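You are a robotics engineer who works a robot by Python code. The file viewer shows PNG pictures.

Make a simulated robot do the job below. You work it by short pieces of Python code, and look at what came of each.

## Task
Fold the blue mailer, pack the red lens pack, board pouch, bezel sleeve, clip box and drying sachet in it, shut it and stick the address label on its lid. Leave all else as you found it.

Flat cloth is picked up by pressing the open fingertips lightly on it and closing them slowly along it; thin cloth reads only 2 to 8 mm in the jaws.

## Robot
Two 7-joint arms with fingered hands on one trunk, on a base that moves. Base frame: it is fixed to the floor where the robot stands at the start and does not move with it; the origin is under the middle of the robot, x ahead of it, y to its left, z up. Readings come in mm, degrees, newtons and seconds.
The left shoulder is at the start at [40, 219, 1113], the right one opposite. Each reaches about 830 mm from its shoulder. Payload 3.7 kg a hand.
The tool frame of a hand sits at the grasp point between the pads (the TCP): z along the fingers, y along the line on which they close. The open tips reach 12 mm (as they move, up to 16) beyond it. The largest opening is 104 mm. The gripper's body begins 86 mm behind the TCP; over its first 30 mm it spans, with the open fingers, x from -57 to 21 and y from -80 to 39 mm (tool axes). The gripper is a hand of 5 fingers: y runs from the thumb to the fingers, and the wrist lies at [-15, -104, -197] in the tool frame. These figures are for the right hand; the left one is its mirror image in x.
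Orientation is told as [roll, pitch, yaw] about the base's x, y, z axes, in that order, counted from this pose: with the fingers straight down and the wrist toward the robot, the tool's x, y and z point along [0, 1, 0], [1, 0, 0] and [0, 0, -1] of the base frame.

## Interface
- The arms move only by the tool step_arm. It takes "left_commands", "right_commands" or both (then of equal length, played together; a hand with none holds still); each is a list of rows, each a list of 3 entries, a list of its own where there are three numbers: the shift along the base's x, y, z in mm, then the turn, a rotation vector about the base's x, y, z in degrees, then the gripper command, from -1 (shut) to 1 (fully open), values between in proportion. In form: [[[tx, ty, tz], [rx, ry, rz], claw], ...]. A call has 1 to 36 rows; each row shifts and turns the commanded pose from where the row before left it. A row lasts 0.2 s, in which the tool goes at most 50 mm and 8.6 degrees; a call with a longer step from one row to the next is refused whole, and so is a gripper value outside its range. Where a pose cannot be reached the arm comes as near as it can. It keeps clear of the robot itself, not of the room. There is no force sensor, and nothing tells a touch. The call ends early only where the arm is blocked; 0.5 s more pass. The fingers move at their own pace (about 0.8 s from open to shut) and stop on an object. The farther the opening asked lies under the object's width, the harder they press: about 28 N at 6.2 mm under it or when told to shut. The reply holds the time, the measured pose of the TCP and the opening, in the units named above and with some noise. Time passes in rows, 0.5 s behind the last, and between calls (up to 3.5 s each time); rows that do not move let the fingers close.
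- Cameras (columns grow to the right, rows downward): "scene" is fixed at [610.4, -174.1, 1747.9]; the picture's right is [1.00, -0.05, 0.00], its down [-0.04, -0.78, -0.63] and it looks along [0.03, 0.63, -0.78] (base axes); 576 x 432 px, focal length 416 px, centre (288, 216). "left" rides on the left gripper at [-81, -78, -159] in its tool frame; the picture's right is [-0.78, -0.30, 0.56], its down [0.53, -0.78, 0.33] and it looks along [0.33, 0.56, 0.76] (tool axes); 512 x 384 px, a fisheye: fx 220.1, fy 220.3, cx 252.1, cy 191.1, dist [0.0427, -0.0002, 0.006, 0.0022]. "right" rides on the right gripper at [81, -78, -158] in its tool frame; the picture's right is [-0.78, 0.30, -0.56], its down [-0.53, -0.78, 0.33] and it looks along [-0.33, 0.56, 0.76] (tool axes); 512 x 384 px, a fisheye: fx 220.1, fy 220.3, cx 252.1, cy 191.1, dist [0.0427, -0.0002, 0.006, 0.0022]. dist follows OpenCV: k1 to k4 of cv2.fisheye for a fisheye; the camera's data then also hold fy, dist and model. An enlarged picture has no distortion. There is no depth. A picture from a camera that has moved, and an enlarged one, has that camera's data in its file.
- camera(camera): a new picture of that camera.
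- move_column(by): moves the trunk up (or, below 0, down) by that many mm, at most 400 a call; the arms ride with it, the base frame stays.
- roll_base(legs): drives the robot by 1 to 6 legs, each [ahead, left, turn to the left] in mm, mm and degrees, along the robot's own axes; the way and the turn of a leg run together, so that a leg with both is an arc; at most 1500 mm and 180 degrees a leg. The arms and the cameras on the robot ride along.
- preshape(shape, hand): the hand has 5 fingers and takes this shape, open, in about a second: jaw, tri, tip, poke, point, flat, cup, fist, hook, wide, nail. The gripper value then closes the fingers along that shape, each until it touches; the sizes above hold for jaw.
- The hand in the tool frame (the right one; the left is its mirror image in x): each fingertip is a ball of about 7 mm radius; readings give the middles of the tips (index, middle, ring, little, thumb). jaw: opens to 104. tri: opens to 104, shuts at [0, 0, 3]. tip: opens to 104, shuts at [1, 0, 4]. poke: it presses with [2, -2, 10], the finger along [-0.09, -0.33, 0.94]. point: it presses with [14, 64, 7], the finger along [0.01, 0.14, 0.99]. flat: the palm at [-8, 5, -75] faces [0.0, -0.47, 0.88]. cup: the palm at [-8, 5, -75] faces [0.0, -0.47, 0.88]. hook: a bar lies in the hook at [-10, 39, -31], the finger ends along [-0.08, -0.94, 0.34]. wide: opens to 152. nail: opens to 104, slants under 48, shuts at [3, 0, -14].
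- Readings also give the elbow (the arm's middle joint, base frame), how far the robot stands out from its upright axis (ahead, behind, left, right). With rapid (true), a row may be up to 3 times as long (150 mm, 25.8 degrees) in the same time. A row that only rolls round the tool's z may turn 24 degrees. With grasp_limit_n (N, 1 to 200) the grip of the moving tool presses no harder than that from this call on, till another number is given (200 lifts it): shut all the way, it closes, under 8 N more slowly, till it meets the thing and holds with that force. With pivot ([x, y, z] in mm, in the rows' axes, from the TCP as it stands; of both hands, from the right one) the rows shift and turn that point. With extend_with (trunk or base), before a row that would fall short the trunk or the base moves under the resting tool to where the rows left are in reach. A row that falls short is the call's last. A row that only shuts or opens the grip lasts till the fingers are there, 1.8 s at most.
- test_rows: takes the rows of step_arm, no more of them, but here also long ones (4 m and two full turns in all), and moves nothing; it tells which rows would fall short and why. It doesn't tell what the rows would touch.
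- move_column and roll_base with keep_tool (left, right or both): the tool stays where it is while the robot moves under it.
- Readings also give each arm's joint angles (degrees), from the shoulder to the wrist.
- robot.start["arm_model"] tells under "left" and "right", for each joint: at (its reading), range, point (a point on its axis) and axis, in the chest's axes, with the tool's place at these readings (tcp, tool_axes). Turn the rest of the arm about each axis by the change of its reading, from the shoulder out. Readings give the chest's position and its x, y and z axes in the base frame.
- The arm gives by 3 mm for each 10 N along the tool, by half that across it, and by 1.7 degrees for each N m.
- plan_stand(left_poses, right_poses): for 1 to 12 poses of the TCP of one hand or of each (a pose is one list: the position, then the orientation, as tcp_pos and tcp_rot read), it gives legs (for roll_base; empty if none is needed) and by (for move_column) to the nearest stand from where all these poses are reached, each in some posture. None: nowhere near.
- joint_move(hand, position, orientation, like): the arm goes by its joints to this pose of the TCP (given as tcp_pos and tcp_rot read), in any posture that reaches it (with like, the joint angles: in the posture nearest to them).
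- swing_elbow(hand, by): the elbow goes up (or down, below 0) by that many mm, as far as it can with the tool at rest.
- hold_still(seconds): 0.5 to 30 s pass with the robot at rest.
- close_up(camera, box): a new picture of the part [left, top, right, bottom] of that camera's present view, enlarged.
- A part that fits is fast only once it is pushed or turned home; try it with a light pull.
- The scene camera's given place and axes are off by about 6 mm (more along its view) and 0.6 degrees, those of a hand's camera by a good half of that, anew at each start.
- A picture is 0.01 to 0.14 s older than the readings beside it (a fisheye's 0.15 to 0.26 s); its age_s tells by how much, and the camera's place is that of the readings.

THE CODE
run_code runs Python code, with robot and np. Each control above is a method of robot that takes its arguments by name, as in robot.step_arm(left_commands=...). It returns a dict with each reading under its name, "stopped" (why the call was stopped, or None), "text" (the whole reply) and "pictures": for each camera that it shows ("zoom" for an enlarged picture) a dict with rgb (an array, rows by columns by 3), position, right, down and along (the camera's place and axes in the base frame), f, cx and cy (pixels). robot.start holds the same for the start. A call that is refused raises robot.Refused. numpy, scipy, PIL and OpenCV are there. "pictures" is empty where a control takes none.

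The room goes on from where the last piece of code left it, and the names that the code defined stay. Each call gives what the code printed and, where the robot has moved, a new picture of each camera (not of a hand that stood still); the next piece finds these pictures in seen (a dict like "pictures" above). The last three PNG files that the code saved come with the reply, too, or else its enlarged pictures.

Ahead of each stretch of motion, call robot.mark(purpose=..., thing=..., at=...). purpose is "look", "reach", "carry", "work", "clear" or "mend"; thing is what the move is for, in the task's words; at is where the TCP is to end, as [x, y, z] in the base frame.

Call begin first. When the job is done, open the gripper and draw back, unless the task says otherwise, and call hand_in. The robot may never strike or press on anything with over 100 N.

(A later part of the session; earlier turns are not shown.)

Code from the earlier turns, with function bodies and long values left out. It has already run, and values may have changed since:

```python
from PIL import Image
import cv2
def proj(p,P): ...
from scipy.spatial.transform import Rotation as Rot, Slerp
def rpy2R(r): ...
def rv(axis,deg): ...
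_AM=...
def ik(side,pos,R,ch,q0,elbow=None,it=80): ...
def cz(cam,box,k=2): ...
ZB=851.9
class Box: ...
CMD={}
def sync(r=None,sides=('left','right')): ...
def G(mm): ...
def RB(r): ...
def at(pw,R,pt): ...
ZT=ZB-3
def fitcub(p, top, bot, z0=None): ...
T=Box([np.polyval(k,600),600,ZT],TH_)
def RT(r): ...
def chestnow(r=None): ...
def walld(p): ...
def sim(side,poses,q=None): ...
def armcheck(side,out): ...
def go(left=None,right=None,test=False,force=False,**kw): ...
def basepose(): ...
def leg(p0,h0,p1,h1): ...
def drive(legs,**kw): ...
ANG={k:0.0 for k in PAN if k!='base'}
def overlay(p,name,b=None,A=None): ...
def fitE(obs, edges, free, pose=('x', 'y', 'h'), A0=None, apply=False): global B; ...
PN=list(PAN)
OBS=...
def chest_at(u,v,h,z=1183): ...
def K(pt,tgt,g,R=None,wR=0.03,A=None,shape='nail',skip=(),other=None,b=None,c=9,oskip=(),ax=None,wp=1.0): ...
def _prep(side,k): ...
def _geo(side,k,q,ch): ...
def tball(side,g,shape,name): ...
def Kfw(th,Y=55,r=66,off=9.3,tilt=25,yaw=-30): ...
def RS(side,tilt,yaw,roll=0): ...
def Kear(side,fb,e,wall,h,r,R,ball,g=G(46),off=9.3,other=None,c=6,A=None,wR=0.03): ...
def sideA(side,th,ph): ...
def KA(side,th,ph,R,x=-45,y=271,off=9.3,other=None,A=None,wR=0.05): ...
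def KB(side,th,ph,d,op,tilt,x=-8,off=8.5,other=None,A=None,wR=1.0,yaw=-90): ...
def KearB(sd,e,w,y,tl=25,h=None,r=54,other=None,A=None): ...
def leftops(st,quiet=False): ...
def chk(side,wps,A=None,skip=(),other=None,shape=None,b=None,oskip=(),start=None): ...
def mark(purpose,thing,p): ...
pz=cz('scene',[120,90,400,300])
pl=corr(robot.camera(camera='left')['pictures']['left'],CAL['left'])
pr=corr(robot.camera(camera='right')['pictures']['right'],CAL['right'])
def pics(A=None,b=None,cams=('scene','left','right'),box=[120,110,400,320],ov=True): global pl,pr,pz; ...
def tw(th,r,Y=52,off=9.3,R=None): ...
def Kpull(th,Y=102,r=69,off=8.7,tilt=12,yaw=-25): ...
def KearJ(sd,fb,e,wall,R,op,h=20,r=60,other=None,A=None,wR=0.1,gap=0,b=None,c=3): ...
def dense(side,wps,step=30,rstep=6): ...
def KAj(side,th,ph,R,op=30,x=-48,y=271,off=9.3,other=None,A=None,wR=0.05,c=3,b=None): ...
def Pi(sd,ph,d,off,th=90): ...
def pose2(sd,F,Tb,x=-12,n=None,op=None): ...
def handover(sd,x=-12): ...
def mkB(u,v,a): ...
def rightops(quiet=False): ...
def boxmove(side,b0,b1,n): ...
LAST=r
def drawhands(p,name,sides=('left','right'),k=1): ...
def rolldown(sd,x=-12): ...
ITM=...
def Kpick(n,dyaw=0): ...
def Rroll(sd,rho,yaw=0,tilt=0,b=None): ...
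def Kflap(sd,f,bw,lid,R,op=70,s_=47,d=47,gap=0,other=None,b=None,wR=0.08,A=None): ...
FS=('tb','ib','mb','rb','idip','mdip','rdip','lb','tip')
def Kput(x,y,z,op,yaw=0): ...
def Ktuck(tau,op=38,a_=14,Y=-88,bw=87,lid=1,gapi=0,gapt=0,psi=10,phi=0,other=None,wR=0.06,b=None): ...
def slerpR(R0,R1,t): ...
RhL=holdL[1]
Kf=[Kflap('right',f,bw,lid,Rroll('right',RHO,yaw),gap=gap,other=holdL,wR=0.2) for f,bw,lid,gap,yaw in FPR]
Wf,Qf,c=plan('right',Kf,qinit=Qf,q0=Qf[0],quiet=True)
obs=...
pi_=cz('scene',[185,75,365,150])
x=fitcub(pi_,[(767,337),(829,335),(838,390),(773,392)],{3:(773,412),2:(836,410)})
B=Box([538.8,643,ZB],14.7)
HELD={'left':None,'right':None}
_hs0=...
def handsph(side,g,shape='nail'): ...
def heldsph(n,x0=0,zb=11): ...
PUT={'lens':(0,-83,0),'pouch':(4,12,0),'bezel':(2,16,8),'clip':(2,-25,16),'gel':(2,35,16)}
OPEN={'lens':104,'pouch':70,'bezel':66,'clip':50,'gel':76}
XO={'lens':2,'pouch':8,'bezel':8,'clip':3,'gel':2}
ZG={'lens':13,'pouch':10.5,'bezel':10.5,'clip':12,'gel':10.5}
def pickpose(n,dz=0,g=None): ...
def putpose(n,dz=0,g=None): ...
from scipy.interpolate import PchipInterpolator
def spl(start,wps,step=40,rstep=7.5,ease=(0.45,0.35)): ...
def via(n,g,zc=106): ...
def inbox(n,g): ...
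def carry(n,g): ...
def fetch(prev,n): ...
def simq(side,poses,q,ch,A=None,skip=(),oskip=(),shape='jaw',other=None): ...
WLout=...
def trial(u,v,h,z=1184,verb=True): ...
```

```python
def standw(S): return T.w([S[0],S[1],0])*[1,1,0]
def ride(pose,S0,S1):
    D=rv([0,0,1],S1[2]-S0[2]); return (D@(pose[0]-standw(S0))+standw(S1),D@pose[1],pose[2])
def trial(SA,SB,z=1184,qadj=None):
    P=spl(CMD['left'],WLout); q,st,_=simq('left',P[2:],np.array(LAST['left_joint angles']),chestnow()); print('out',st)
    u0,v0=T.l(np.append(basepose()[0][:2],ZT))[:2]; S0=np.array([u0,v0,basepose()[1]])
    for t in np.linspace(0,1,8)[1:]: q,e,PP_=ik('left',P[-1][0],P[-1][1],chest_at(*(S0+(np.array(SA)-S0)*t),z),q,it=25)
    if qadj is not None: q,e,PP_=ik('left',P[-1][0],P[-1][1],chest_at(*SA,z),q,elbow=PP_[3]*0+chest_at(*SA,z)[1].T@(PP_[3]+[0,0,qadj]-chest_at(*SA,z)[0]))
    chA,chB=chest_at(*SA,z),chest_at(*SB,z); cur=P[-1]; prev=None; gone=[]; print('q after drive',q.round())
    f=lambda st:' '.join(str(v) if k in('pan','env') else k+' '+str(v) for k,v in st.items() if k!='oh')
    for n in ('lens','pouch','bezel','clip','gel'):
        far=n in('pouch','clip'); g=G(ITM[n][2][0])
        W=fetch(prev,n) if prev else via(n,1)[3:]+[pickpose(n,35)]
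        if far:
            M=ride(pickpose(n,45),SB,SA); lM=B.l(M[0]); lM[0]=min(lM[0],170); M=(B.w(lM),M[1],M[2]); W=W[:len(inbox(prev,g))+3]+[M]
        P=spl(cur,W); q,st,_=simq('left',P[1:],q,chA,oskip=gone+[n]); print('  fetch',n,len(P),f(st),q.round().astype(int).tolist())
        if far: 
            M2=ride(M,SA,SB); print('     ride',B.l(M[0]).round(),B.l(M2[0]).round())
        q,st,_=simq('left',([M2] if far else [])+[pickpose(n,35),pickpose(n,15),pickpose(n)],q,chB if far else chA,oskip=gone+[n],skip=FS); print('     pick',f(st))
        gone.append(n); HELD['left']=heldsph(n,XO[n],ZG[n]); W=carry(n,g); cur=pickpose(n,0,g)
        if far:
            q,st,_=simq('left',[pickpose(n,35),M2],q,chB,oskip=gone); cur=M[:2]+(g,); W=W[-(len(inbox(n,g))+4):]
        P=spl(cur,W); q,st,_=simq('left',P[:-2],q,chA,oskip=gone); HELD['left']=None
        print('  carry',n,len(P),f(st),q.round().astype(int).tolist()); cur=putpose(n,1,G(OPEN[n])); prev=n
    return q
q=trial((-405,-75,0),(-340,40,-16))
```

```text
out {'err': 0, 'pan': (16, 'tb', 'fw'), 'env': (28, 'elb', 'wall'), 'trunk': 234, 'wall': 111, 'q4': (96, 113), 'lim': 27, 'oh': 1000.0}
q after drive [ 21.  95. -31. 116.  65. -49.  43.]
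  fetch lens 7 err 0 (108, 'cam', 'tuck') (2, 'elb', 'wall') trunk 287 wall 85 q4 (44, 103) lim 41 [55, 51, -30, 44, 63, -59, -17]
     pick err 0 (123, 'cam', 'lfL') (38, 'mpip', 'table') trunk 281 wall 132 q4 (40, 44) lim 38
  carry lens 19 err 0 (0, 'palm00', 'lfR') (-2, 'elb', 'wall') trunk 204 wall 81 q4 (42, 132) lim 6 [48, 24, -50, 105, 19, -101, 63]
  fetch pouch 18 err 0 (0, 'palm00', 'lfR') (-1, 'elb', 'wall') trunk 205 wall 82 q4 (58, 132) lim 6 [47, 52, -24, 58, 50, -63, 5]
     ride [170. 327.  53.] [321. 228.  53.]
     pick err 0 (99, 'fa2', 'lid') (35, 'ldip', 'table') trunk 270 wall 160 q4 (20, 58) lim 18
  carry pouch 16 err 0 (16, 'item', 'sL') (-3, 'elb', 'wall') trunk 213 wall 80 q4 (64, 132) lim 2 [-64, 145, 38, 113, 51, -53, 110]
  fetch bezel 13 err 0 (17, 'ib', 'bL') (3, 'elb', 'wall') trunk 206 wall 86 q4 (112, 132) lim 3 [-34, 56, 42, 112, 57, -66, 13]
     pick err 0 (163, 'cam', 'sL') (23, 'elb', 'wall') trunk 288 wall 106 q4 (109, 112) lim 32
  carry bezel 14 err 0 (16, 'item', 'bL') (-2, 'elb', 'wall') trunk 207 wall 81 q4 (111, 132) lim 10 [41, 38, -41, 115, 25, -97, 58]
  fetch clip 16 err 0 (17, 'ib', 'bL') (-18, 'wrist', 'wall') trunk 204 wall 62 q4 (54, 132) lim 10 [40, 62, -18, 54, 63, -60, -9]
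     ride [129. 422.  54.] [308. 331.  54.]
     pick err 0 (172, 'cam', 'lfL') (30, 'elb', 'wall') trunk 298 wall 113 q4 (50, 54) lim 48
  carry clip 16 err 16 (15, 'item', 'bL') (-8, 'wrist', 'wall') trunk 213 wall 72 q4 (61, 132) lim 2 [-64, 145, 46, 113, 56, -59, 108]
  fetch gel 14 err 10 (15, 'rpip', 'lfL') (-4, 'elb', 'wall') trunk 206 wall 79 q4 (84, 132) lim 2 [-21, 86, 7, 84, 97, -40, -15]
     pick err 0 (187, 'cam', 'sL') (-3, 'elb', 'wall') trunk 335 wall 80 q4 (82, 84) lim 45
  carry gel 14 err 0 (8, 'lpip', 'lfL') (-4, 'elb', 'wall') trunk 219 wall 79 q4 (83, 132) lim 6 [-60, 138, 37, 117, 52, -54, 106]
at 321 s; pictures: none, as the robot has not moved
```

```python
B0=B
def trial2(Bt,SA,SB,z=1184,only=None):
    global B
    B=Bt; old=list(CMD['left']); oldq=LAST['left_joint angles']
    try:
        W,_=boxmove('left',B0,Bt,6); q,st,_=simq('left',[(w[0]+[0,0,8],w[1],old[2]) for w in W],np.array(oldq),chestnow()); print('drag',st['err'],q.round())
        CMD['left']=[W[-1][0],W[-1][1],old[2]]; LAST['left_joint angles']=list(q); Rh_=W[-1][1]
        WLout[:]=[(B.w([-13,20,62]),Rh_,G(80)),(B.w([-28,20,96]),Rh_,G(70)),(B.w([-58,45,114]),RB([0,0,-20]),G(70)),(B.w([-62,150,112]),RB([0,0,-8]),G(80)),(B.w([-12,250,104]),RB([0,0,0]),1)]
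        return trial(SA,SB,z)
    finally: B=B0; CMD['left']=old; LAST['left_joint angles']=oldq
q=trial2(mkB(195,0,-8),(-415,-95,0),(-340,35,-17))
print()
q=trial2(mkB(195,0,-8),(-405,-90,0),(-340,35,-19),z=1228)
```

```text
drag 0 [ 59.  18. -54.  63.  55. -60.  -5.]
out {'err': 0, 'pan': (16, 'tb', 'fw'), 'env': (82, 'mb', 'table'), 'trunk': 229, 'wall': 168, 'q4': (62, 88), 'lim': 39, 'oh': 1000.0}
q after drive [ 47.  66. -36.  84.  64. -65.  14.]
  fetch lens 6 err 0 (142, 'cam', 'lfL') (37, 'mb', 'table') trunk 288 wall 132 q4 (31, 81) lim 29 [63, 49, -36, 31, 68, -57, -25]
     pick err 0 (156, 'cam', 'lfL') (38, 'mpip', 'table') trunk 281 wall 132 q4 (24, 31) lim 22
  carry lens 18 err 0 (0, 'palm00', 'lfR') (17, 'item', 'table') trunk 228 wall 132 q4 (28, 109) lim 25 [55, 28, -54, 93, 30, -84, 52]
  fetch pouch 16 err 0 (0, 'palm00', 'lfR') (45, 'mb', 'table') trunk 230 wall 147 q4 (32, 109) lim 25 [65, 46, -38, 32, 57, -55, -6]
     ride [ 69. 365.  52.] [255. 287.  52.]
     pick err 0 (98, 'cam', 'lid') (35, 'ldip', 'table') trunk 276 wall 220 q4 (23, 32) lim 21
  carry pouch 14 err 0 (17, 'item', 'iL') (49, 'mb', 'table') trunk 252 wall 147 q4 (42, 109) lim 30 [51, 39, -48, 96, 36, -79, 44]
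  fetch bezel 14 err 0 (16, 'rpip', 'lfL') (17, 'elb', 'wall') trunk 253 wall 100 q4 (96, 109) lim 30 [17, 109, -55, 107, 68, -17, 44]
     pick err 0 (212, 'cam', 'fw') (17, 'elb', 'wall') trunk 328 wall 100 q4 (104, 107) lim 37
  carry bezel 15 err 0 (16, 'item', 'bL') (17, 'mb', 'table') trunk 242 wall 101 q4 (97, 109) lim 26 [47, 37, -41, 97, 33, -82, 40]
  fetch clip 15 err 0 (17, 'ib', 'sL') (-12, 'wrist', 'wall') trunk 244 wall 68 q4 (54, 109) lim 27 [39, 65, -20, 54, 67, -58, -9]
     ride [-40. 439.  54.] [173. 390.  54.]
     pick err 0 (175, 'cam', 'lfL') (29, 'elb', 'wall') trunk 304 wall 112 q4 (50, 54) lim 48
  carry clip 16 err 0 (15, 'item', 'bL') (1, 'wrist', 'wall') trunk 235 wall 81 q4 (56, 109) lim 24 [50, 33, -43, 97, 31, -86, 43]
  fetch gel 14 err 0 (13, 'rpip', 'lfL') (8, 'wrist', 'wall') trunk 236 wall 88 q4 (78, 109) lim 24 [3, 85, -15, 78, 100, -42, -21]
     pick err 0 (210, 'cam', 'fw') (8, 'wrist', 'wall') trunk 335 wall 88 q4 (75, 78) lim 62
  carry gel 14 err 0 (8, 'lpip', 'lfL') (8, 'wrist', 'wall') trunk 251 wall 88 q4 (77, 108) lim 29 [47, 40, -39, 97, 36, -82, 38]

drag 0 [ 59.  18. -54.  63.  55. -60.  -5.]
out {'err': 0, 'pan': (16, 'tb', 'fw'), 'env': (82, 'mb', 'table'), 'trunk': 229, 'wall': 168, 'q4': (62, 88), 'lim': 39, 'oh': 1000.0}
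q after drive [ 40.  66. -37.  86.  62. -59.  17.]
  fetch lens 6 err 0 (142, 'cam', 'lfL') (37, 'mb', 'table') trunk 284 wall 132 q4 (33, 82) lim 31 [57, 49, -37, 33, 71, -52, -25]
     pick err 0 (156, 'cam', 'lfL') (38, 'mpip', 'table') trunk 275 wall 132 q4 (24, 33) lim 22
  carry lens 18 err 0 (0, 'palm00', 'lfR') (17, 'item', 'table') trunk 215 wall 132 q4 (29, 110) lim 27 [50, 27, -55, 92, 25, -81, 53]
  fetch pouch 17 err 0 (0, 'palm00', 'lfR') (45, 'mb', 'table') trunk 216 wall 134 q4 (29, 110) lim 27 [60, 47, -38, 29, 60, -49, -8]
     ride [ 59. 394.  52.] [255. 287.  52.]
     pick err 0 (98, 'cam', 'lid') (35, 'ldip', 'table') trunk 271 wall 226 q4 (8, 29) lim 6
  carry pouch 15 err 365 (-9, 'rmcp', 'lfL') (-168, 'item', 'wall') trunk 158 wall 43 q4 (58, 110) lim 2 [111, -21, 145, 96, 131, 29, 81]
  fetch bezel 14 err 91 (-11, 'rmcp', 'lfL') (30, 'mb', 'gel') trunk 158 wall 136 q4 (97, 110) lim 2 [106, 20, 128, 106, 126, 62, 50]
     pick err 0 (212, 'cam', 'fw') (31, 'mpip', 'gel') trunk 250 wall 136 q4 (103, 106) lim 15
  carry bezel 15 err 84 (-12, 'rmcp', 'lfL') (17, 'mb', 'table') trunk 158 wall 136 q4 (97, 110) lim 2 [112, -21, 145, 97, 130, 29, 82]
  fetch clip 16 err 83 (-11, 'rmcp', 'lfL') (-36, 'lmcp', 'wall') trunk 158 wall 45 q4 (52, 110) lim 2 [94, 34, 130, 52, 101, 47, 97]
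     ride [-53. 464.  54.] [173. 390.  54.]
     pick err 0 (151, 'elb', 'tuck') (35, 'ldip', 'table') trunk 278 wall 116 q4 (45, 52) lim 12
  carry clip 16 err 138 (-11, 'mmcp', 'lfL') (-22, 'wrist', 'wall') trunk 158 wall 58 q4 (54, 110) lim 2 [116, -21, 145, 101, 131, 27, 83]
  fetch gel 14 err 139 (-9, 'mmcp', 'lfL') (8, 'wrist', 'wall') trunk 157 wall 88 q4 (78, 110) lim 2 [101, 26, 130, 78, 109, 62, 61]
     pick err 0 (210, 'cam', 'fw') (8, 'wrist', 'wall') trunk 263 wall 88 q4 (74, 78) lim 14
  carry gel 14 err 41 (-10, 'palm20', 'lfL') (8, 'wrist', 'wall') trunk 160 wall 88 q4 (76, 109) lim 2 [113, -21, 145, 98, 128, 32, 81]
at 321 s; pictures: none, as the robot has not moved
```

```python
Bt=mkB(195,0,-8); SA=(-412,-95,0)
k=Kflap('right',124,87,-6,Wf[6][1]); Wx=(Wf[6][0]+(k['tgt']-Kf[6]['tgt']),Wf[6][1],G(70))
k=Kflap('right',90,88,1,Wf[5][1],gap=8); Wb=(at(k['tgt'],Wf[5][1],k['pt']),Wf[5][1],G(70))
Rpark=RT([0,-25,22]); ppark=T.w([0,-205,215])
WRp=spl(Wb,[(B.w([-45,-178,150]),slerpR(Wb[1],Rpark,0.3),G(70)),(ppark,Rpark,G(70))])
chk('right',[Wf[5],Wb]+WRp[::2],other=(CMD['left'][0],CMD['left'][1],CMD['left'][2]))
o=sim('right',dense('right',[Wf[5],Wb]+WRp)); print(len(WRp),armcheck('right',o))
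Wd,Bs=boxmove('left',B,Bt,7)
print(armcheck('left',sim('left',dense('left',Wd))))
print(LAST['left_tcp_pos'],CMD['left'][0])
```

```text
r 0 [-3, -128, 126] (-9.3, 'idip', 'lfR') (94.7, 'lb', 'table') 91
  r 1 [-5, -145, 124] (-1.9, 'ib', 'lfR') (93.1, 'lb', 'table') 104
  r 2 [-12, -152, 129] (13.4, 'ib', 'lfR') (96.9, 'lb', 'table') 117
  r 3 [-41, -176, 147] (20.7, 'ib', 'lfR') (105.1, 'lb', 'table') 125
  r 4 [-73, -193, 168] (49.0, 'ib', 'lfR') (132.3, 'rb', 'table') 145
  r 5 [-105, -207, 189] (81.8, 'ib', 'lfR') (155.5, 'tb', 'table') 152
  r 6 [-134, -214, 208] (115.0, 'ib', 'lfR') (171.7, 'tb', 'table') 155
10 {'err': np.float64(0.04854841150601236), 'wall': np.float64(800.566442557435), 'table': np.float64(178.58360791810935), 'disp': np.float64(104.87774791556717), 'card': np.float64(249.654832920045), 'q': array([  93.,   65.,  -89.,  139., -142.,   58., -111.]), 'elbowT': array([-258., -562.,  342.])}
{'err': np.float64(0.0018224827619301262), 'wall': np.float64(228.81006347354042), 'table': np.float64(135.0), 'disp': np.float64(339.7407025570711), 'card': np.float64(371.1440972789287), 'q': array([ 59.,  18., -54.,  62.,  55., -59.,  -5.]), 'elbowT': array([-145.,  239.,  186.])}
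[524.5, 656.1, 862.9] [521.3 658.4 853.9]
at 321 s; pictures: none, as the robot has not moved
```

```python
Rpark=RT([0,-10,22]); ppark=T.w([65,-245,210])
WRp=spl(Wb,[(B.w([-30,-185,148]),slerpR(Wb[1],Rpark,0.25),G(70)),(ppark,Rpark,G(70))])
o=sim('right',dense('right',[Wf[5],Wb]+WRp)); print(len(WRp),armcheck('right',o))
mark('work','blue mailer: finish the lid\'s right flap and ease off',Wb[0])
r=go(right=[Wx+(1,),Wx+(1,),(Wf[5][0],Wf[5][1],G(70),2),Wb+(2,)],quiet=True)
mark('carry','blue mailer: slide it to where it is packed',Wd[-1][0])
r=go(right=WRp,left=[(None,None,None,3)]+Wd)
B=Bt
pics(box=[170,80,370,230])
```

```text
9 {'err': np.float64(0.01690539212405479), 'wall': np.float64(820.626307237633), 'table': np.float64(178.58360791810935), 'disp': np.float64(104.87774791556717), 'card': np.float64(249.654832920045), 'q': array([  99.,   59.,  -91.,  116., -113.,   57., -137.]), 'elbowT': array([-232., -545.,  362.])}
left tcp [592.8, 654.4, 862.6] [0.2, -0.7, -25.1] op 91.4 q [59, 18, -53, 63, 55, -59, -5] elb [224, 806, 1034] tips [-5.8, 54.7, 4.2] [0.0, -53.9, 1.9]
right tcp [527.5, 373.5, 1060.5] [0.1, -10.4, 33.6] op 73.2 q [98, 59, -90, 116, -114, 57, -137] elb [299, 21, 1210] tips [6.9, 42.8, 4.5] [-0.1, -42.9, 3.1]
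base [-11.4, 443.8, 12.2] chest [-14.1, 446.5, 1184.0] t 325.1
  err left [ 0.4 -4.2  8.7] [-0.1 -0.7  0. ] box [55.1 -2.7 10.7] wall elbow 274
  err right [-2.6 -0.2  1.6] [ 0.3 -0.3 -0.3] box [ -79.3 -257.8  208.6] wall elbow 274
at 325 s; pictures: scene, right, left, a.png, b.png, c.png
```

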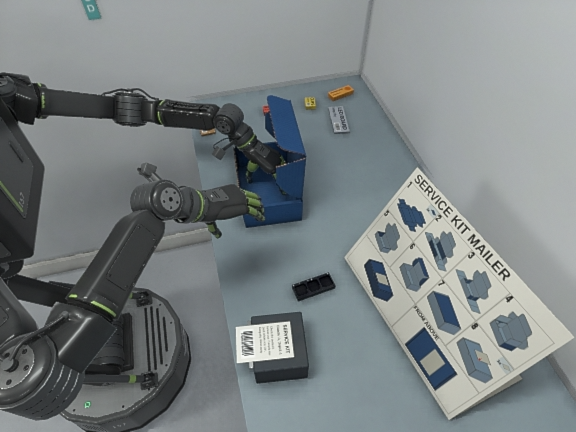

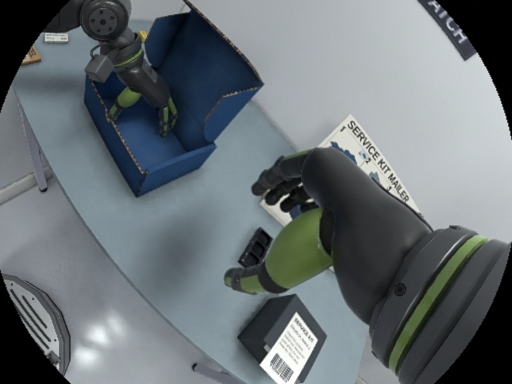

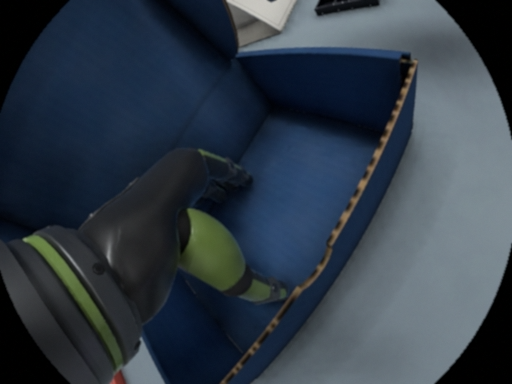

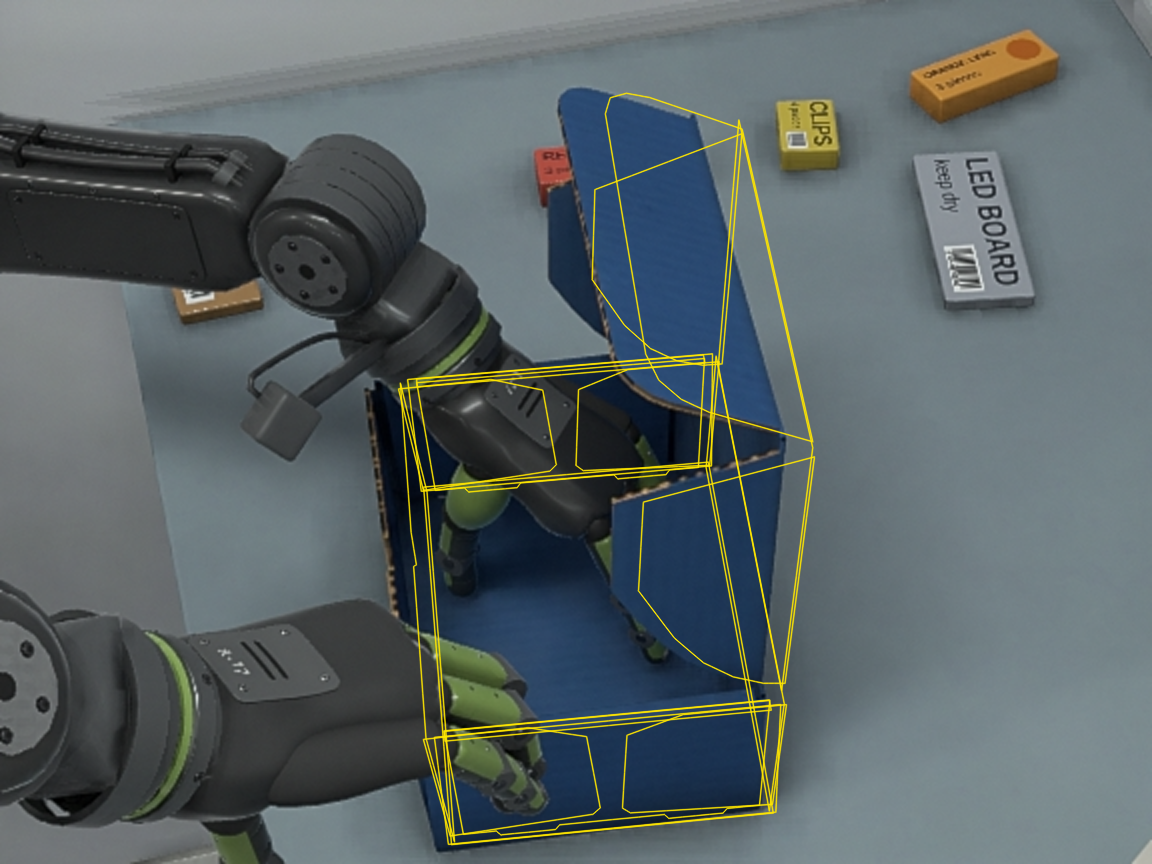

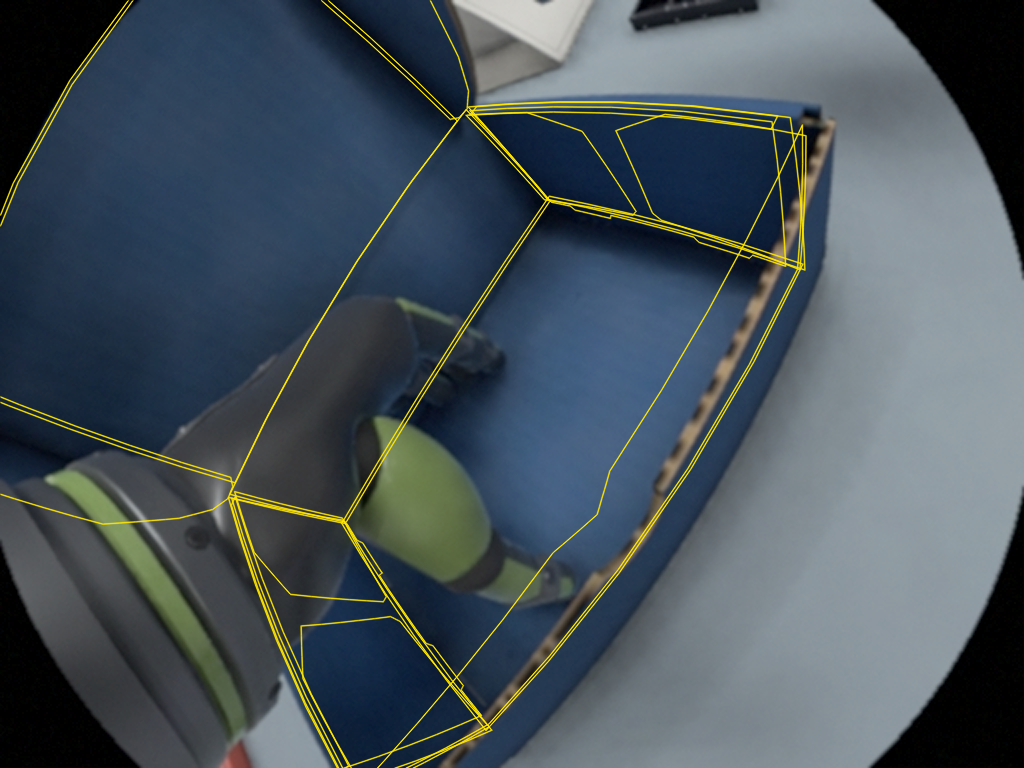

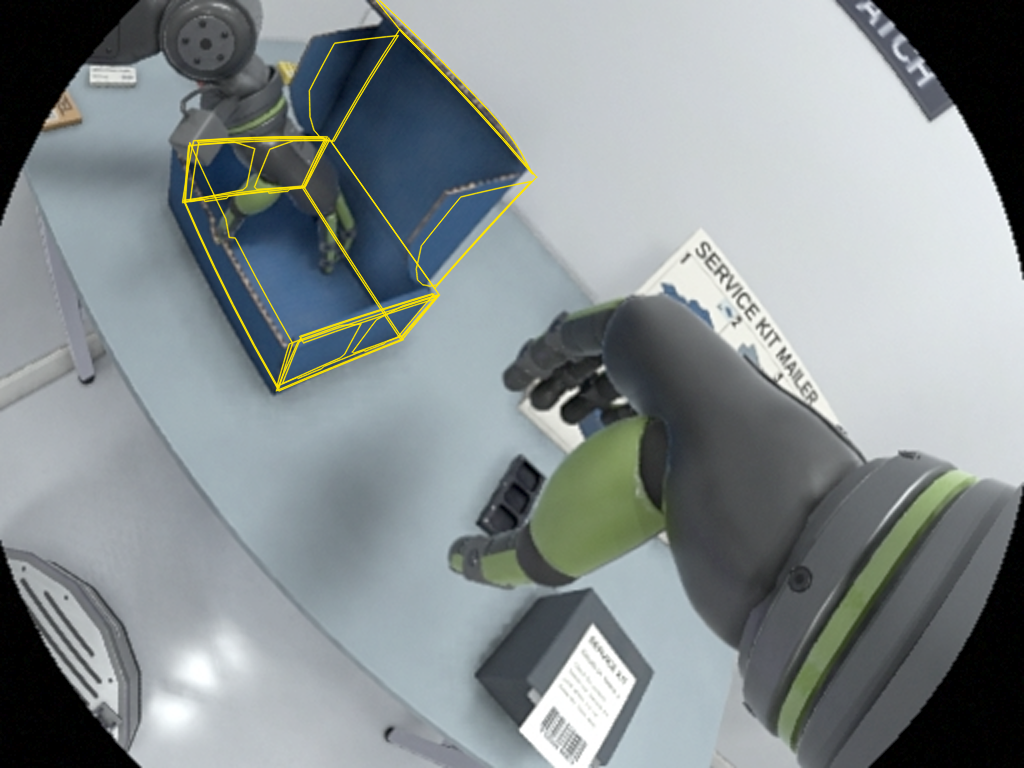

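```python
obs=[(pz,696,115,'lid',303.5,110,-2),(pz,785,440,'lid',303.5,-110,-2),(pz,548,193,'lfL',273.6,179,-1.5),(pz,548,281,'lfL',220.7,179,-1.5),(pz,612,500,'lfR',273.6,-179,-1.5),(pz,612,590,'lfR',220.7,-179,-2.5),(pz,779,451,'lfR',297,-110,-1.5),(pz,368,390,'fw',-154.3,118,-1.5),(pz,438,850,'base',-77,-122.5,-3),(pz,769,815,'base',77,-122.5,-3),
(pr,447/2,190/2,'lfR',273.6,-179,-1.5),(pr,526/2,171/2,'lid',303.5,-110,-2),(pr,286/2,343/2,'fw',-154.3,-118,-1.5),(pr,276/2,394/2,'base',-77,-122.5,-3),(pr,402/2,342/2,'base',77,-122.5,-3),(pr,307/2,41/2,'lfL',273.6,179,0),(pr,290/2,92/2,'lfL',220.7,179,0),
(pl,829/2,122/2,'fw',-154.3,-118,-1.5),(pl,659/2,492/2,'fw',-154.3,-11.3,-1.5),(pl,595/2,575/2,'fw',-154.3,11.3,-1.5)]
b,a=fitE(obs,[],['fw','lid','lfL','lfR'],pose=('x','y','h'),A0={'bw':86.5})
B=b; ANG.update(a); Bp=B
PUT.update(lens=(0,-80,0),bezel=(2,17.5,8),pouch=(4,14,0)); XO['lens']=-1
Rh_=CMD['left'][1]; l0=B.l(np.array(LAST['left_tcp_pos'])); print(l0)
WLout=[(B.w([l0[0]-8,l0[1],62]),Rh_,G(80)),(B.w([-28,l0[1]+3,96]),Rh_,G(70)),(B.w([-58,45,114]),RB([0,0,-20]),G(70)),(B.w([-62,150,112]),RB([0,0,-8]),G(80)),(B.w([-22,255,100]),RB([0,0,0]),1)]
PL=spl((np.array(LAST['left_tcp_pos']),Rh_,CMD['left'][2]),WLout)
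q,st,_=simq('left',PL[1:],np.array(LAST['left_joint angles']),chestnow()); print(len(PL),st,q.round())
print(B.l(pickpose('lens')[0]),T.l(PL[-1][0]))
lg=leg(*basepose(),standw(SA),SA[2]); print(lg,basepose())
```

```text
{'x': 595.8, 'y': 640.9, 'h': 6.3, 'fw': 85.4, 'lid': 3.0, 'lfL': 94.9, 'lfR': 96.2} T [184.4   2.9   3. ] -5.6 res [[-3, 1], [-2, 1], [0, -1], [4, 0], [1, 0], [3, 0], [2, 2], [-1, -1], [1, 6], [-8, -2], [-3, 2], [-1, 0], [0, 2], [-1, 2], [-3, -1], [2, 0], [-1, -1], [-1, 1], [-2, -1], [1, 2]] []
[-1.5 13.8 10.7]
11 {'err': 0, 'pan': (17, 'tb', 'fw'), 'env': (53, 'mb', 'table'), 'trunk': 222, 'wall': 155, 'q4': (69, 93), 'lim': 37, 'oh': 1000.0} [ 61.  41. -44.  72.  53. -70.  13.]
[ 76.9 365.5  10. ] [187.3 258.8 103. ]
[41.31823991490732, -26.317195105430777, -12.2] (array([-11.4, 443.8,   0. ]), 12.2)
at 325 s; pictures: none, as the robot has not moved
```

```python
mark('reach','red lens pack',pickpose('lens',35)[0])
r=go(left=PL)
r,D,p0_,p1_=drive([lg],keep_tool='both')
LAST=r
print(T.l(np.append(basepose()[0][:2],ZT)),basepose()[1])
```

```text
left tcp [545.5, 892.1, 952.9] [0.0, 0.3, 6.1] op 95.4 q [60, 41, -42, 73, 52, -71, 12] elb [155, 909, 1076] tips [-6.1, 57.7, 2.6] [-0.1, -58.9, 0.7]
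base [-11.5, 443.8, 12.2] chest [-11.5, 447.3, 1183.6] t 328.4
  err left [-0.3  0.2  1. ] [-0.   0.3 -0.2] box [-22.3 255.2 101. ] wall elbow 159
left tcp [543.7, 895.3, 951.7] [0.0, 0.1, 6.6] op 95.4 q [40, 72, -34, 94, 64, -63, 22] elb [149, 942, 1115] tips [-6.1, 57.7, 2.6] [-0.1, -58.9, 0.7]
right tcp [527.6, 377.1, 1061.5] [-0.3, -10.1, 33.8] op 73.2 q [99, 41, -91, 115, -116, 57, -130] elb [315, 11, 1225] tips [6.9, 42.8, 4.5] [-0.1, -42.9, 3.1]
base [28.9, 427.3, -0.1] chest [30.8, 426.2, 1184.5] t 331.0
  err left [-2.1  3.4 -0.2]
  err right [-2.5  3.4  2.6]
[-414.3  -89.2    0. ] -0.1
at 331 s; pictures: scene, right, left
```

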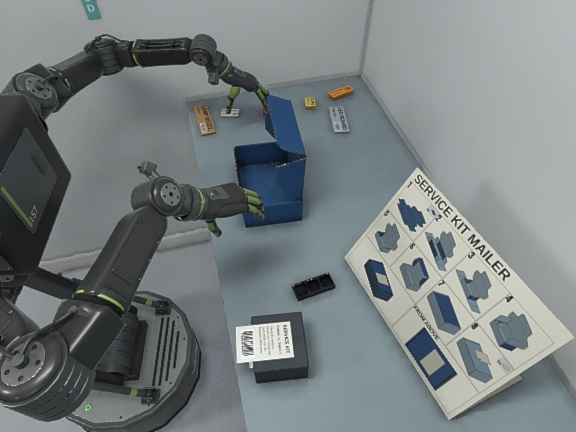

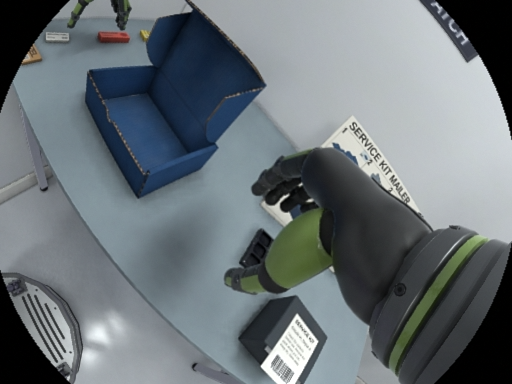

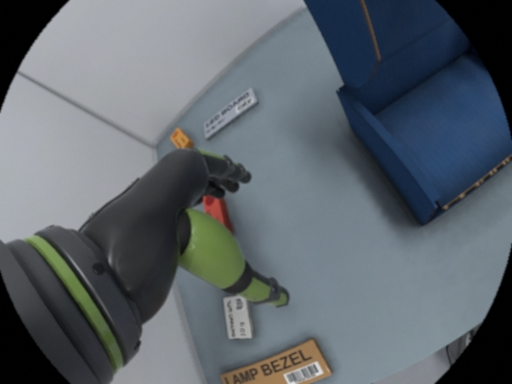

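```python
sync(r); CMD['left'][1]=RB([0,0,0.3])
W=spl(CMD['left'],[(pickpose('lens',50)[0]+B.R@[-30,-40,8],pickpose('lens')[1],1),pickpose('lens',28)])
r=go(left=W)
def itemov(p,n,name,fit=None,k=1):
    im=p['rgb'].copy(); c,yw,s=ITM[n] if fit is None else ((fit[0],fit[1]),fit[2],fit[3:6]); R=rv([0,0,1],yw)
    for z in (0,s[2]):
        P=np.array([R@[i*s[0]/2,j*s[1]/2,z]+[c[0],c[1],ZT] for i,j in((-1,1),(1,1),(1,-1),(-1,-1))]); cv2.polylines(im,[(proj(p,P)*8).astype(np.int32)],True,(255,255,0),1,cv2.LINE_AA,3)
    pp,RR=np.array(LAST['left_tcp_pos']),rpy2R(LAST['left_tcp_rot'])
    for t in LAST['left_fingertips']:
        x=pp+RR@np.array(t); u=proj(p,x); rr=p['f']*7/np.linalg.norm(x-np.array(p['position'])); cv2.circle(im,tuple((u*8).astype(int).tolist()),int(rr*8),(0,255,255),1,cv2.LINE_AA,3)
    Image.fromarray(im).save(name)
p3=cz('left',[170,140,340,330]); itemov(p3,'lens','b.png')
p2=cz('right',[60,0,180,90]); itemov(p2,'lens','c.png')
```

```text
left tcp [632.7, 1013.2, 890.8] [0.3, -0.1, 5.6] op 95.4 q [61, 49, -34, 33, 66, -56, -24] elb [267, 874, 1094] tips [-6.1, 57.7, 2.6] [-0.1, -58.9, 0.7]
base [28.8, 427.3, -0.1] chest [31.0, 426.2, 1185.2] t 335.3
  err left [0.7 0.5 0.9] [ 0.3 -0.1  0. ] box [ 77.7 366.   38.9] wall elbow 217
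at 336 s; pictures: scene, left, b.png, c.png
```

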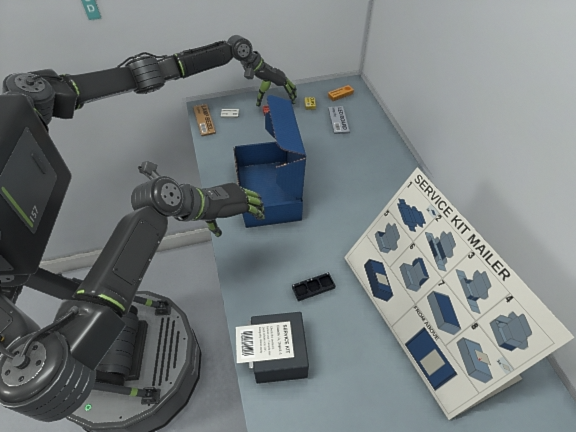

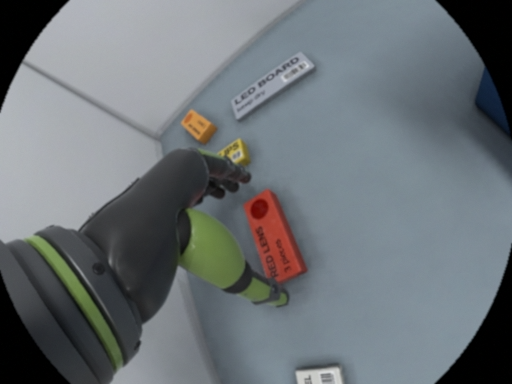

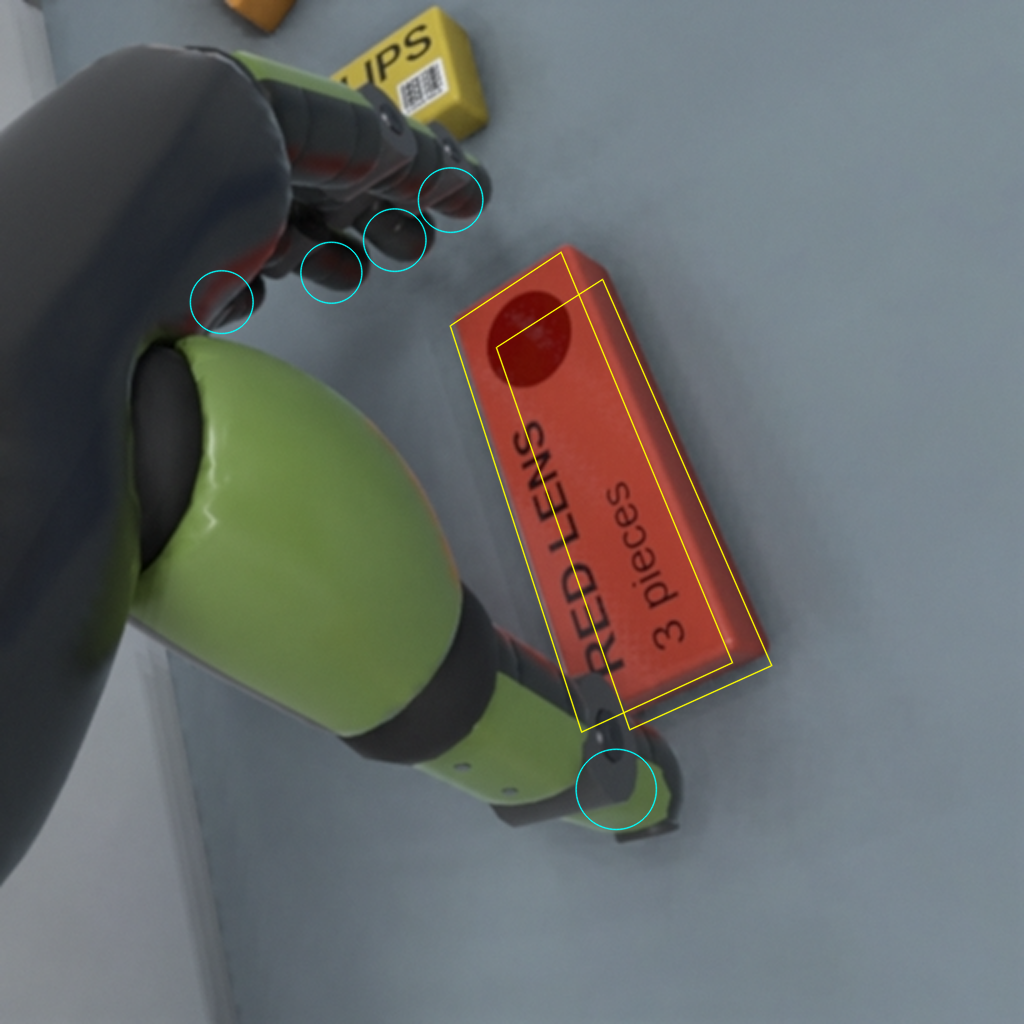

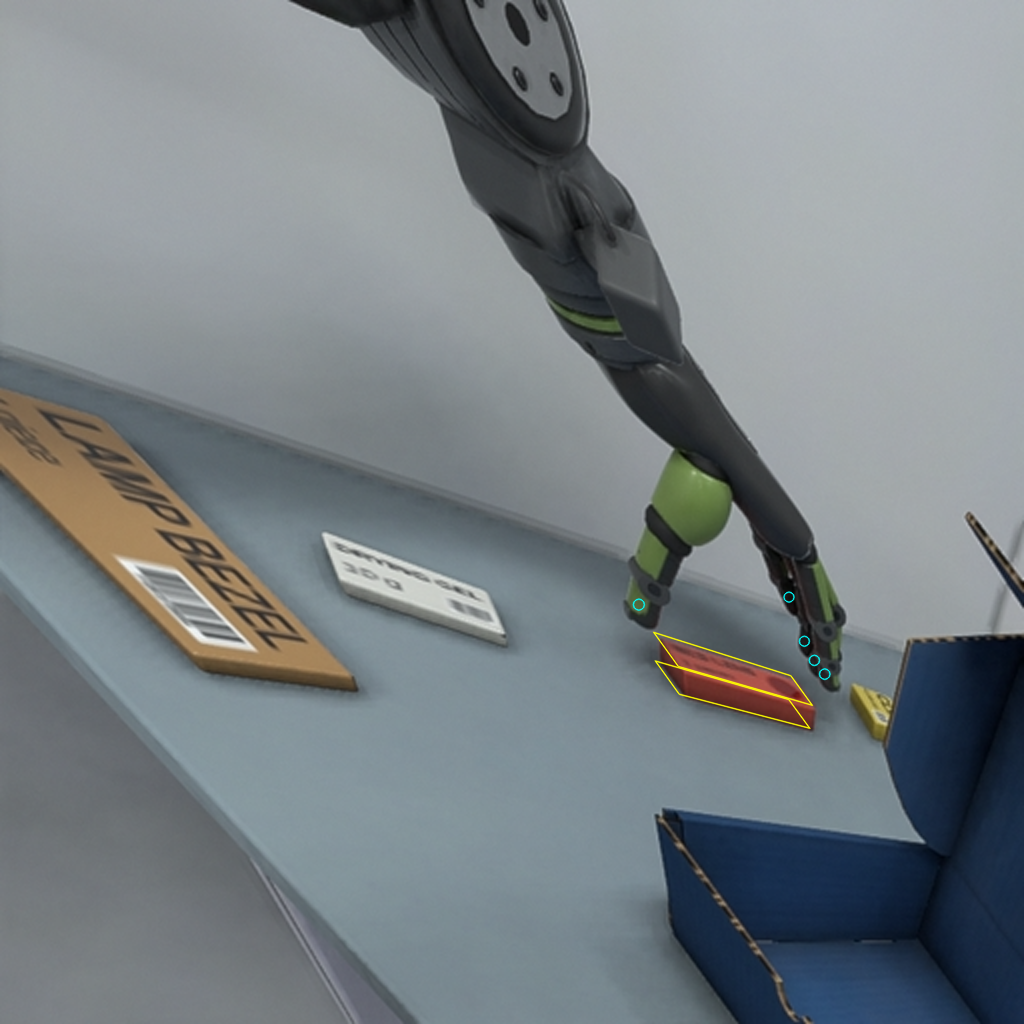

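```python
p,R,_=pickpose('lens'); p=p+R@[0,0.7,0]-[0.7,0.5,0]
mark('reach','red lens pack',p)
r=go(left=[(p+[0,0,12],R,1,1),(p+[0,0,3],R,1,1),(p,R,1,1)])
assert r['left_tcp_pos'][2]<p[2]+3.5
gl=G(76)
r=go(left=[(p,R,gl,1)],grasp_limit_n=10)
print(r['left_fingertips'])
if r['left_opening']>82:
    mark('carry','red lens pack',putpose('lens')[0])
    r=go(left=[(p+[0,0,10],R,gl,1),(p+[0,0,35],R,gl,1)])
p3=cz('left',[170,140,340,330]); itemov(p3,'lens','b.png')
p2=cz('right',[60,0,180,90]); itemov(p2,'lens','c.png')
```

```text
left tcp [633.4, 1012.3, 862.8] [0.0, 0.0, 5.5] op 95.4 q [60, 47, -33, 29, 67, -53, -28] elb [273, 867, 1086] tips [-6.1, 57.7, 2.6] [-0.1, -58.9, 0.7]
base [28.8, 427.3, -0.1] chest [30.9, 426.2, 1185.2] t 337.5
  err left [1.4 0.  0.9] [ 0.   0.  -0.1] box [ 78.3 365.   10.9] wall elbow 224
left tcp [633.5, 1012.3, 862.7] [0.0, 0.0, 5.5] op 88.4 q [60, 47, -33, 29, 67, -53, -28] elb [273, 867, 1086] tips [-6.1, 50.9, 3.5] [0.2, -50.7, 3.7]
base [28.8, 427.3, -0.1] chest [31.0, 426.3, 1185.2] t 338.9
  err left [1.5 0.  0.8] [ 0.   0.  -0.1] box [ 78.4 365.   10.8] wall elbow 224
[[-6.1, 50.9, 3.5], [10.8, 51.1, 3.9], [27.1, 46.3, 0.8], [42.5, 48.0, -14.6], [0.2, -50.7, 3.7]]
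left tcp [633.1, 1011.4, 896.7] [0.0, 0.0, 5.5] op 88.3 q [61, 50, -34, 35, 66, -58, -23] elb [263, 879, 1098] tips [-6.1, 50.9, 3.5] [0.2, -50.7, 3.7]
base [28.8, 427.3, -0.1] chest [31.2, 426.4, 1185.2] t 339.9
  err left [ 1.1 -0.9 -0.2] [ 0.   0.  -0.1] box [ 77.9 364.1  44.8] wall elbow 210
at 340 s; pictures: scene, left, b.png, c.png
```

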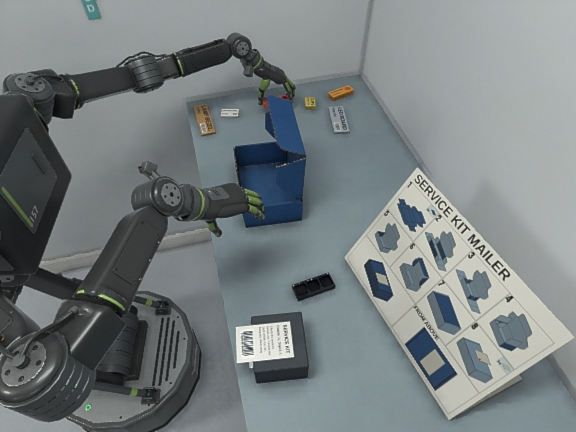

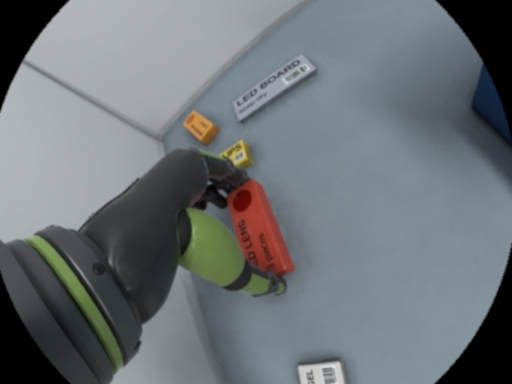

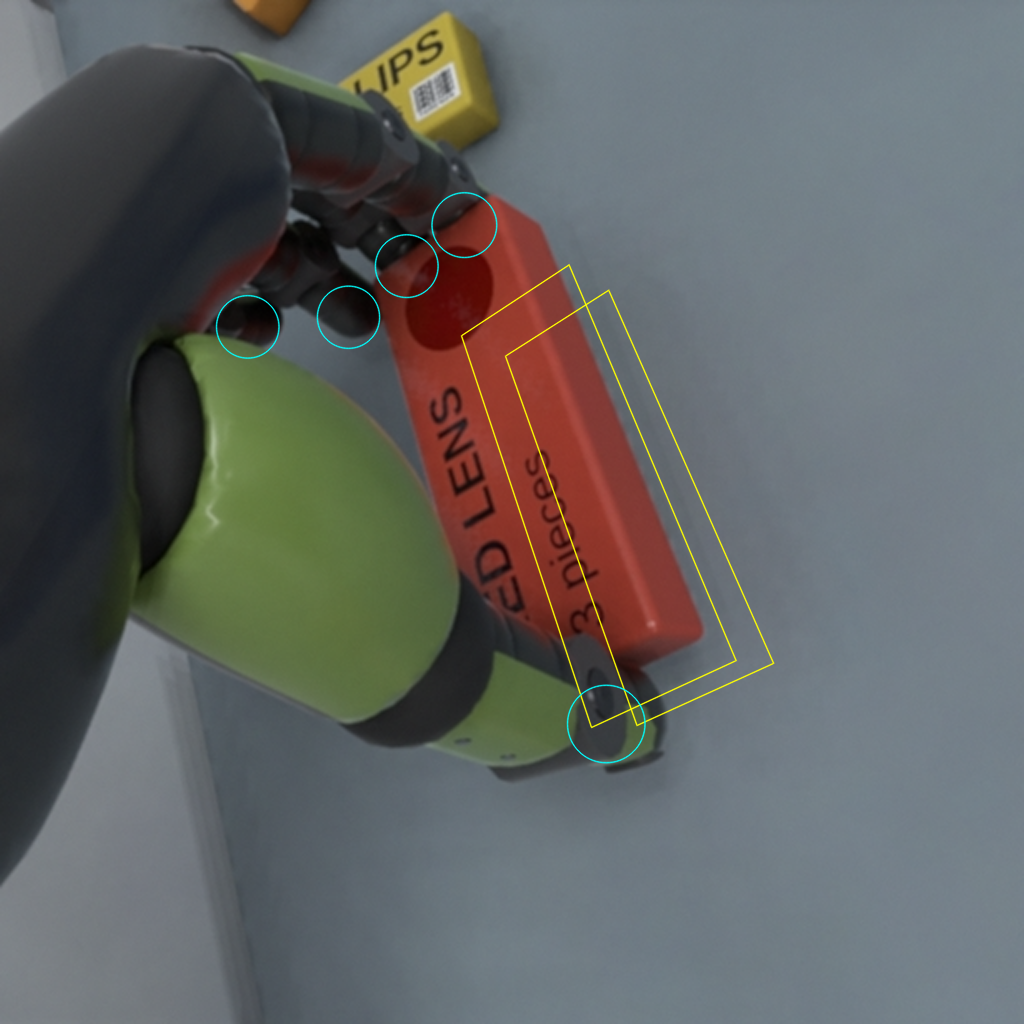

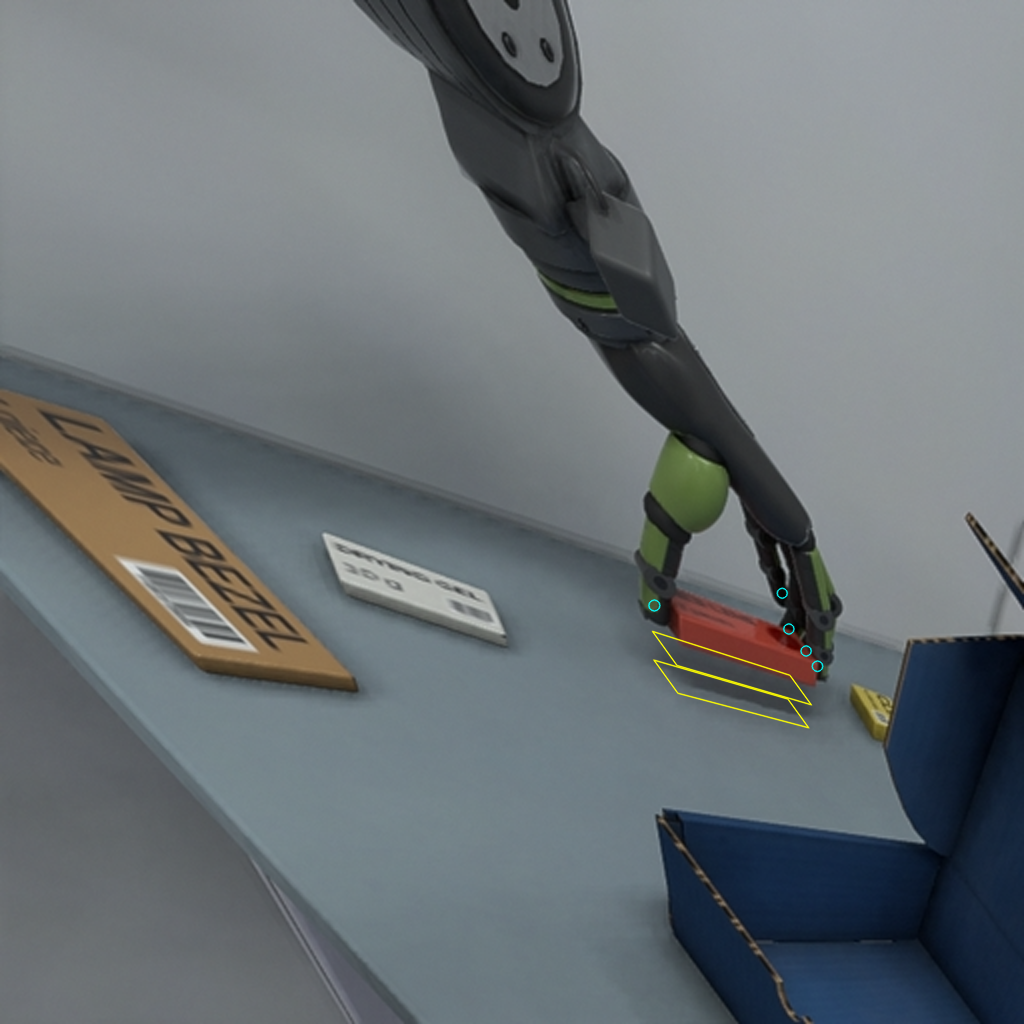

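```python
def docarry(n,gl,w,start=None,Wp=None,gone=(),run=True,dz=1):
    g=G(w); HELD['left']=heldsph(n,XO[n],ZG[n])
    try:
        Wc=Wp or carry(n,g)[1:]; Wc[-1]=putpose(n,dz,g); P=spl((CMD['left'][0],CMD['left'][1],g),Wc)
        oth=tuple(CMD['right'])+('jaw',); hl=HELD['left']
        q,st,_=simq('left',P[:-2],np.array(LAST['left_joint angles']),chestnow(),oskip=list(gone)+[n],other=oth)
        HELD['left']=None
        q,st2,_=simq('left',P[-2:],q,chestnow(),oskip=list(gone)+[n],other=oth,skip=FS)
    finally: HELD['left']=None
    print(len(P),st,st2['pan'])
    if run:
        assert st['err']<3 and st['pan'][0]>=2 and st['env'][0]>=0 and st['oh']>15
        mark('carry',NAME[n],P[-1][0]); return go(left=[(x[0],x[1],gl,1) for x in P])
NAME={'lens':'red lens pack','pouch':'board pouch','bezel':'bezel sleeve','clip':'clip box','gel':'drying sachet'}
def inbox(n,g):
    p,R,_=putpose(n); l=B.l(p)
    if n=='lens': return [(B.w([-36,-25,104]),R,g),(B.w([-10,-64,98]),R,g),(B.w([l[0],l[1]+3,62]),R,g)]
    return [(B.w([-20,l[1]+6,96]),R,g),(B.w([l[0]-2,l[1],62]),R,g)]
def via(n,g,zc=106):
    Rb=RB([0,0,0]); Rp=pickpose(n)[1]; V=[(B.w([-50,45,zc]),Rb,g),(B.w([-58,150,zc]),slerpR(Rb,Rp,0.25),g)]; l=B.l(pickpose(n)[0])
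    if n=='lens': V+=[(B.w([-18,255,zc-14]),slerpR(Rb,Rp,0.6),g)]
    if n in('bezel','gel'): V+=[(B.w([l[0]*0.65-22,l[1]-70,80]),slerpR(Rb,Rp,0.8),g)]
    return V
docarry('lens',gl,88,run=False)
```

```text
16 {'err': 0, 'pan': (4, 'palm00', 'lfR'), 'env': (42, 'item', 'table'), 'trunk': 225, 'wall': 129, 'q4': (45, 114), 'lim': 21, 'oh': 39} (4, 'imcp', 'lfR')
at 340 s; pictures: none, as the robot has not moved
```

```python
pics(box=[200,85,340,235],cams=('scene',))
p2=cz('right',[70,0,280,200]); overlay(p2,'c.png')
```

```text
at 340 s; pictures: a.png, c.png
```

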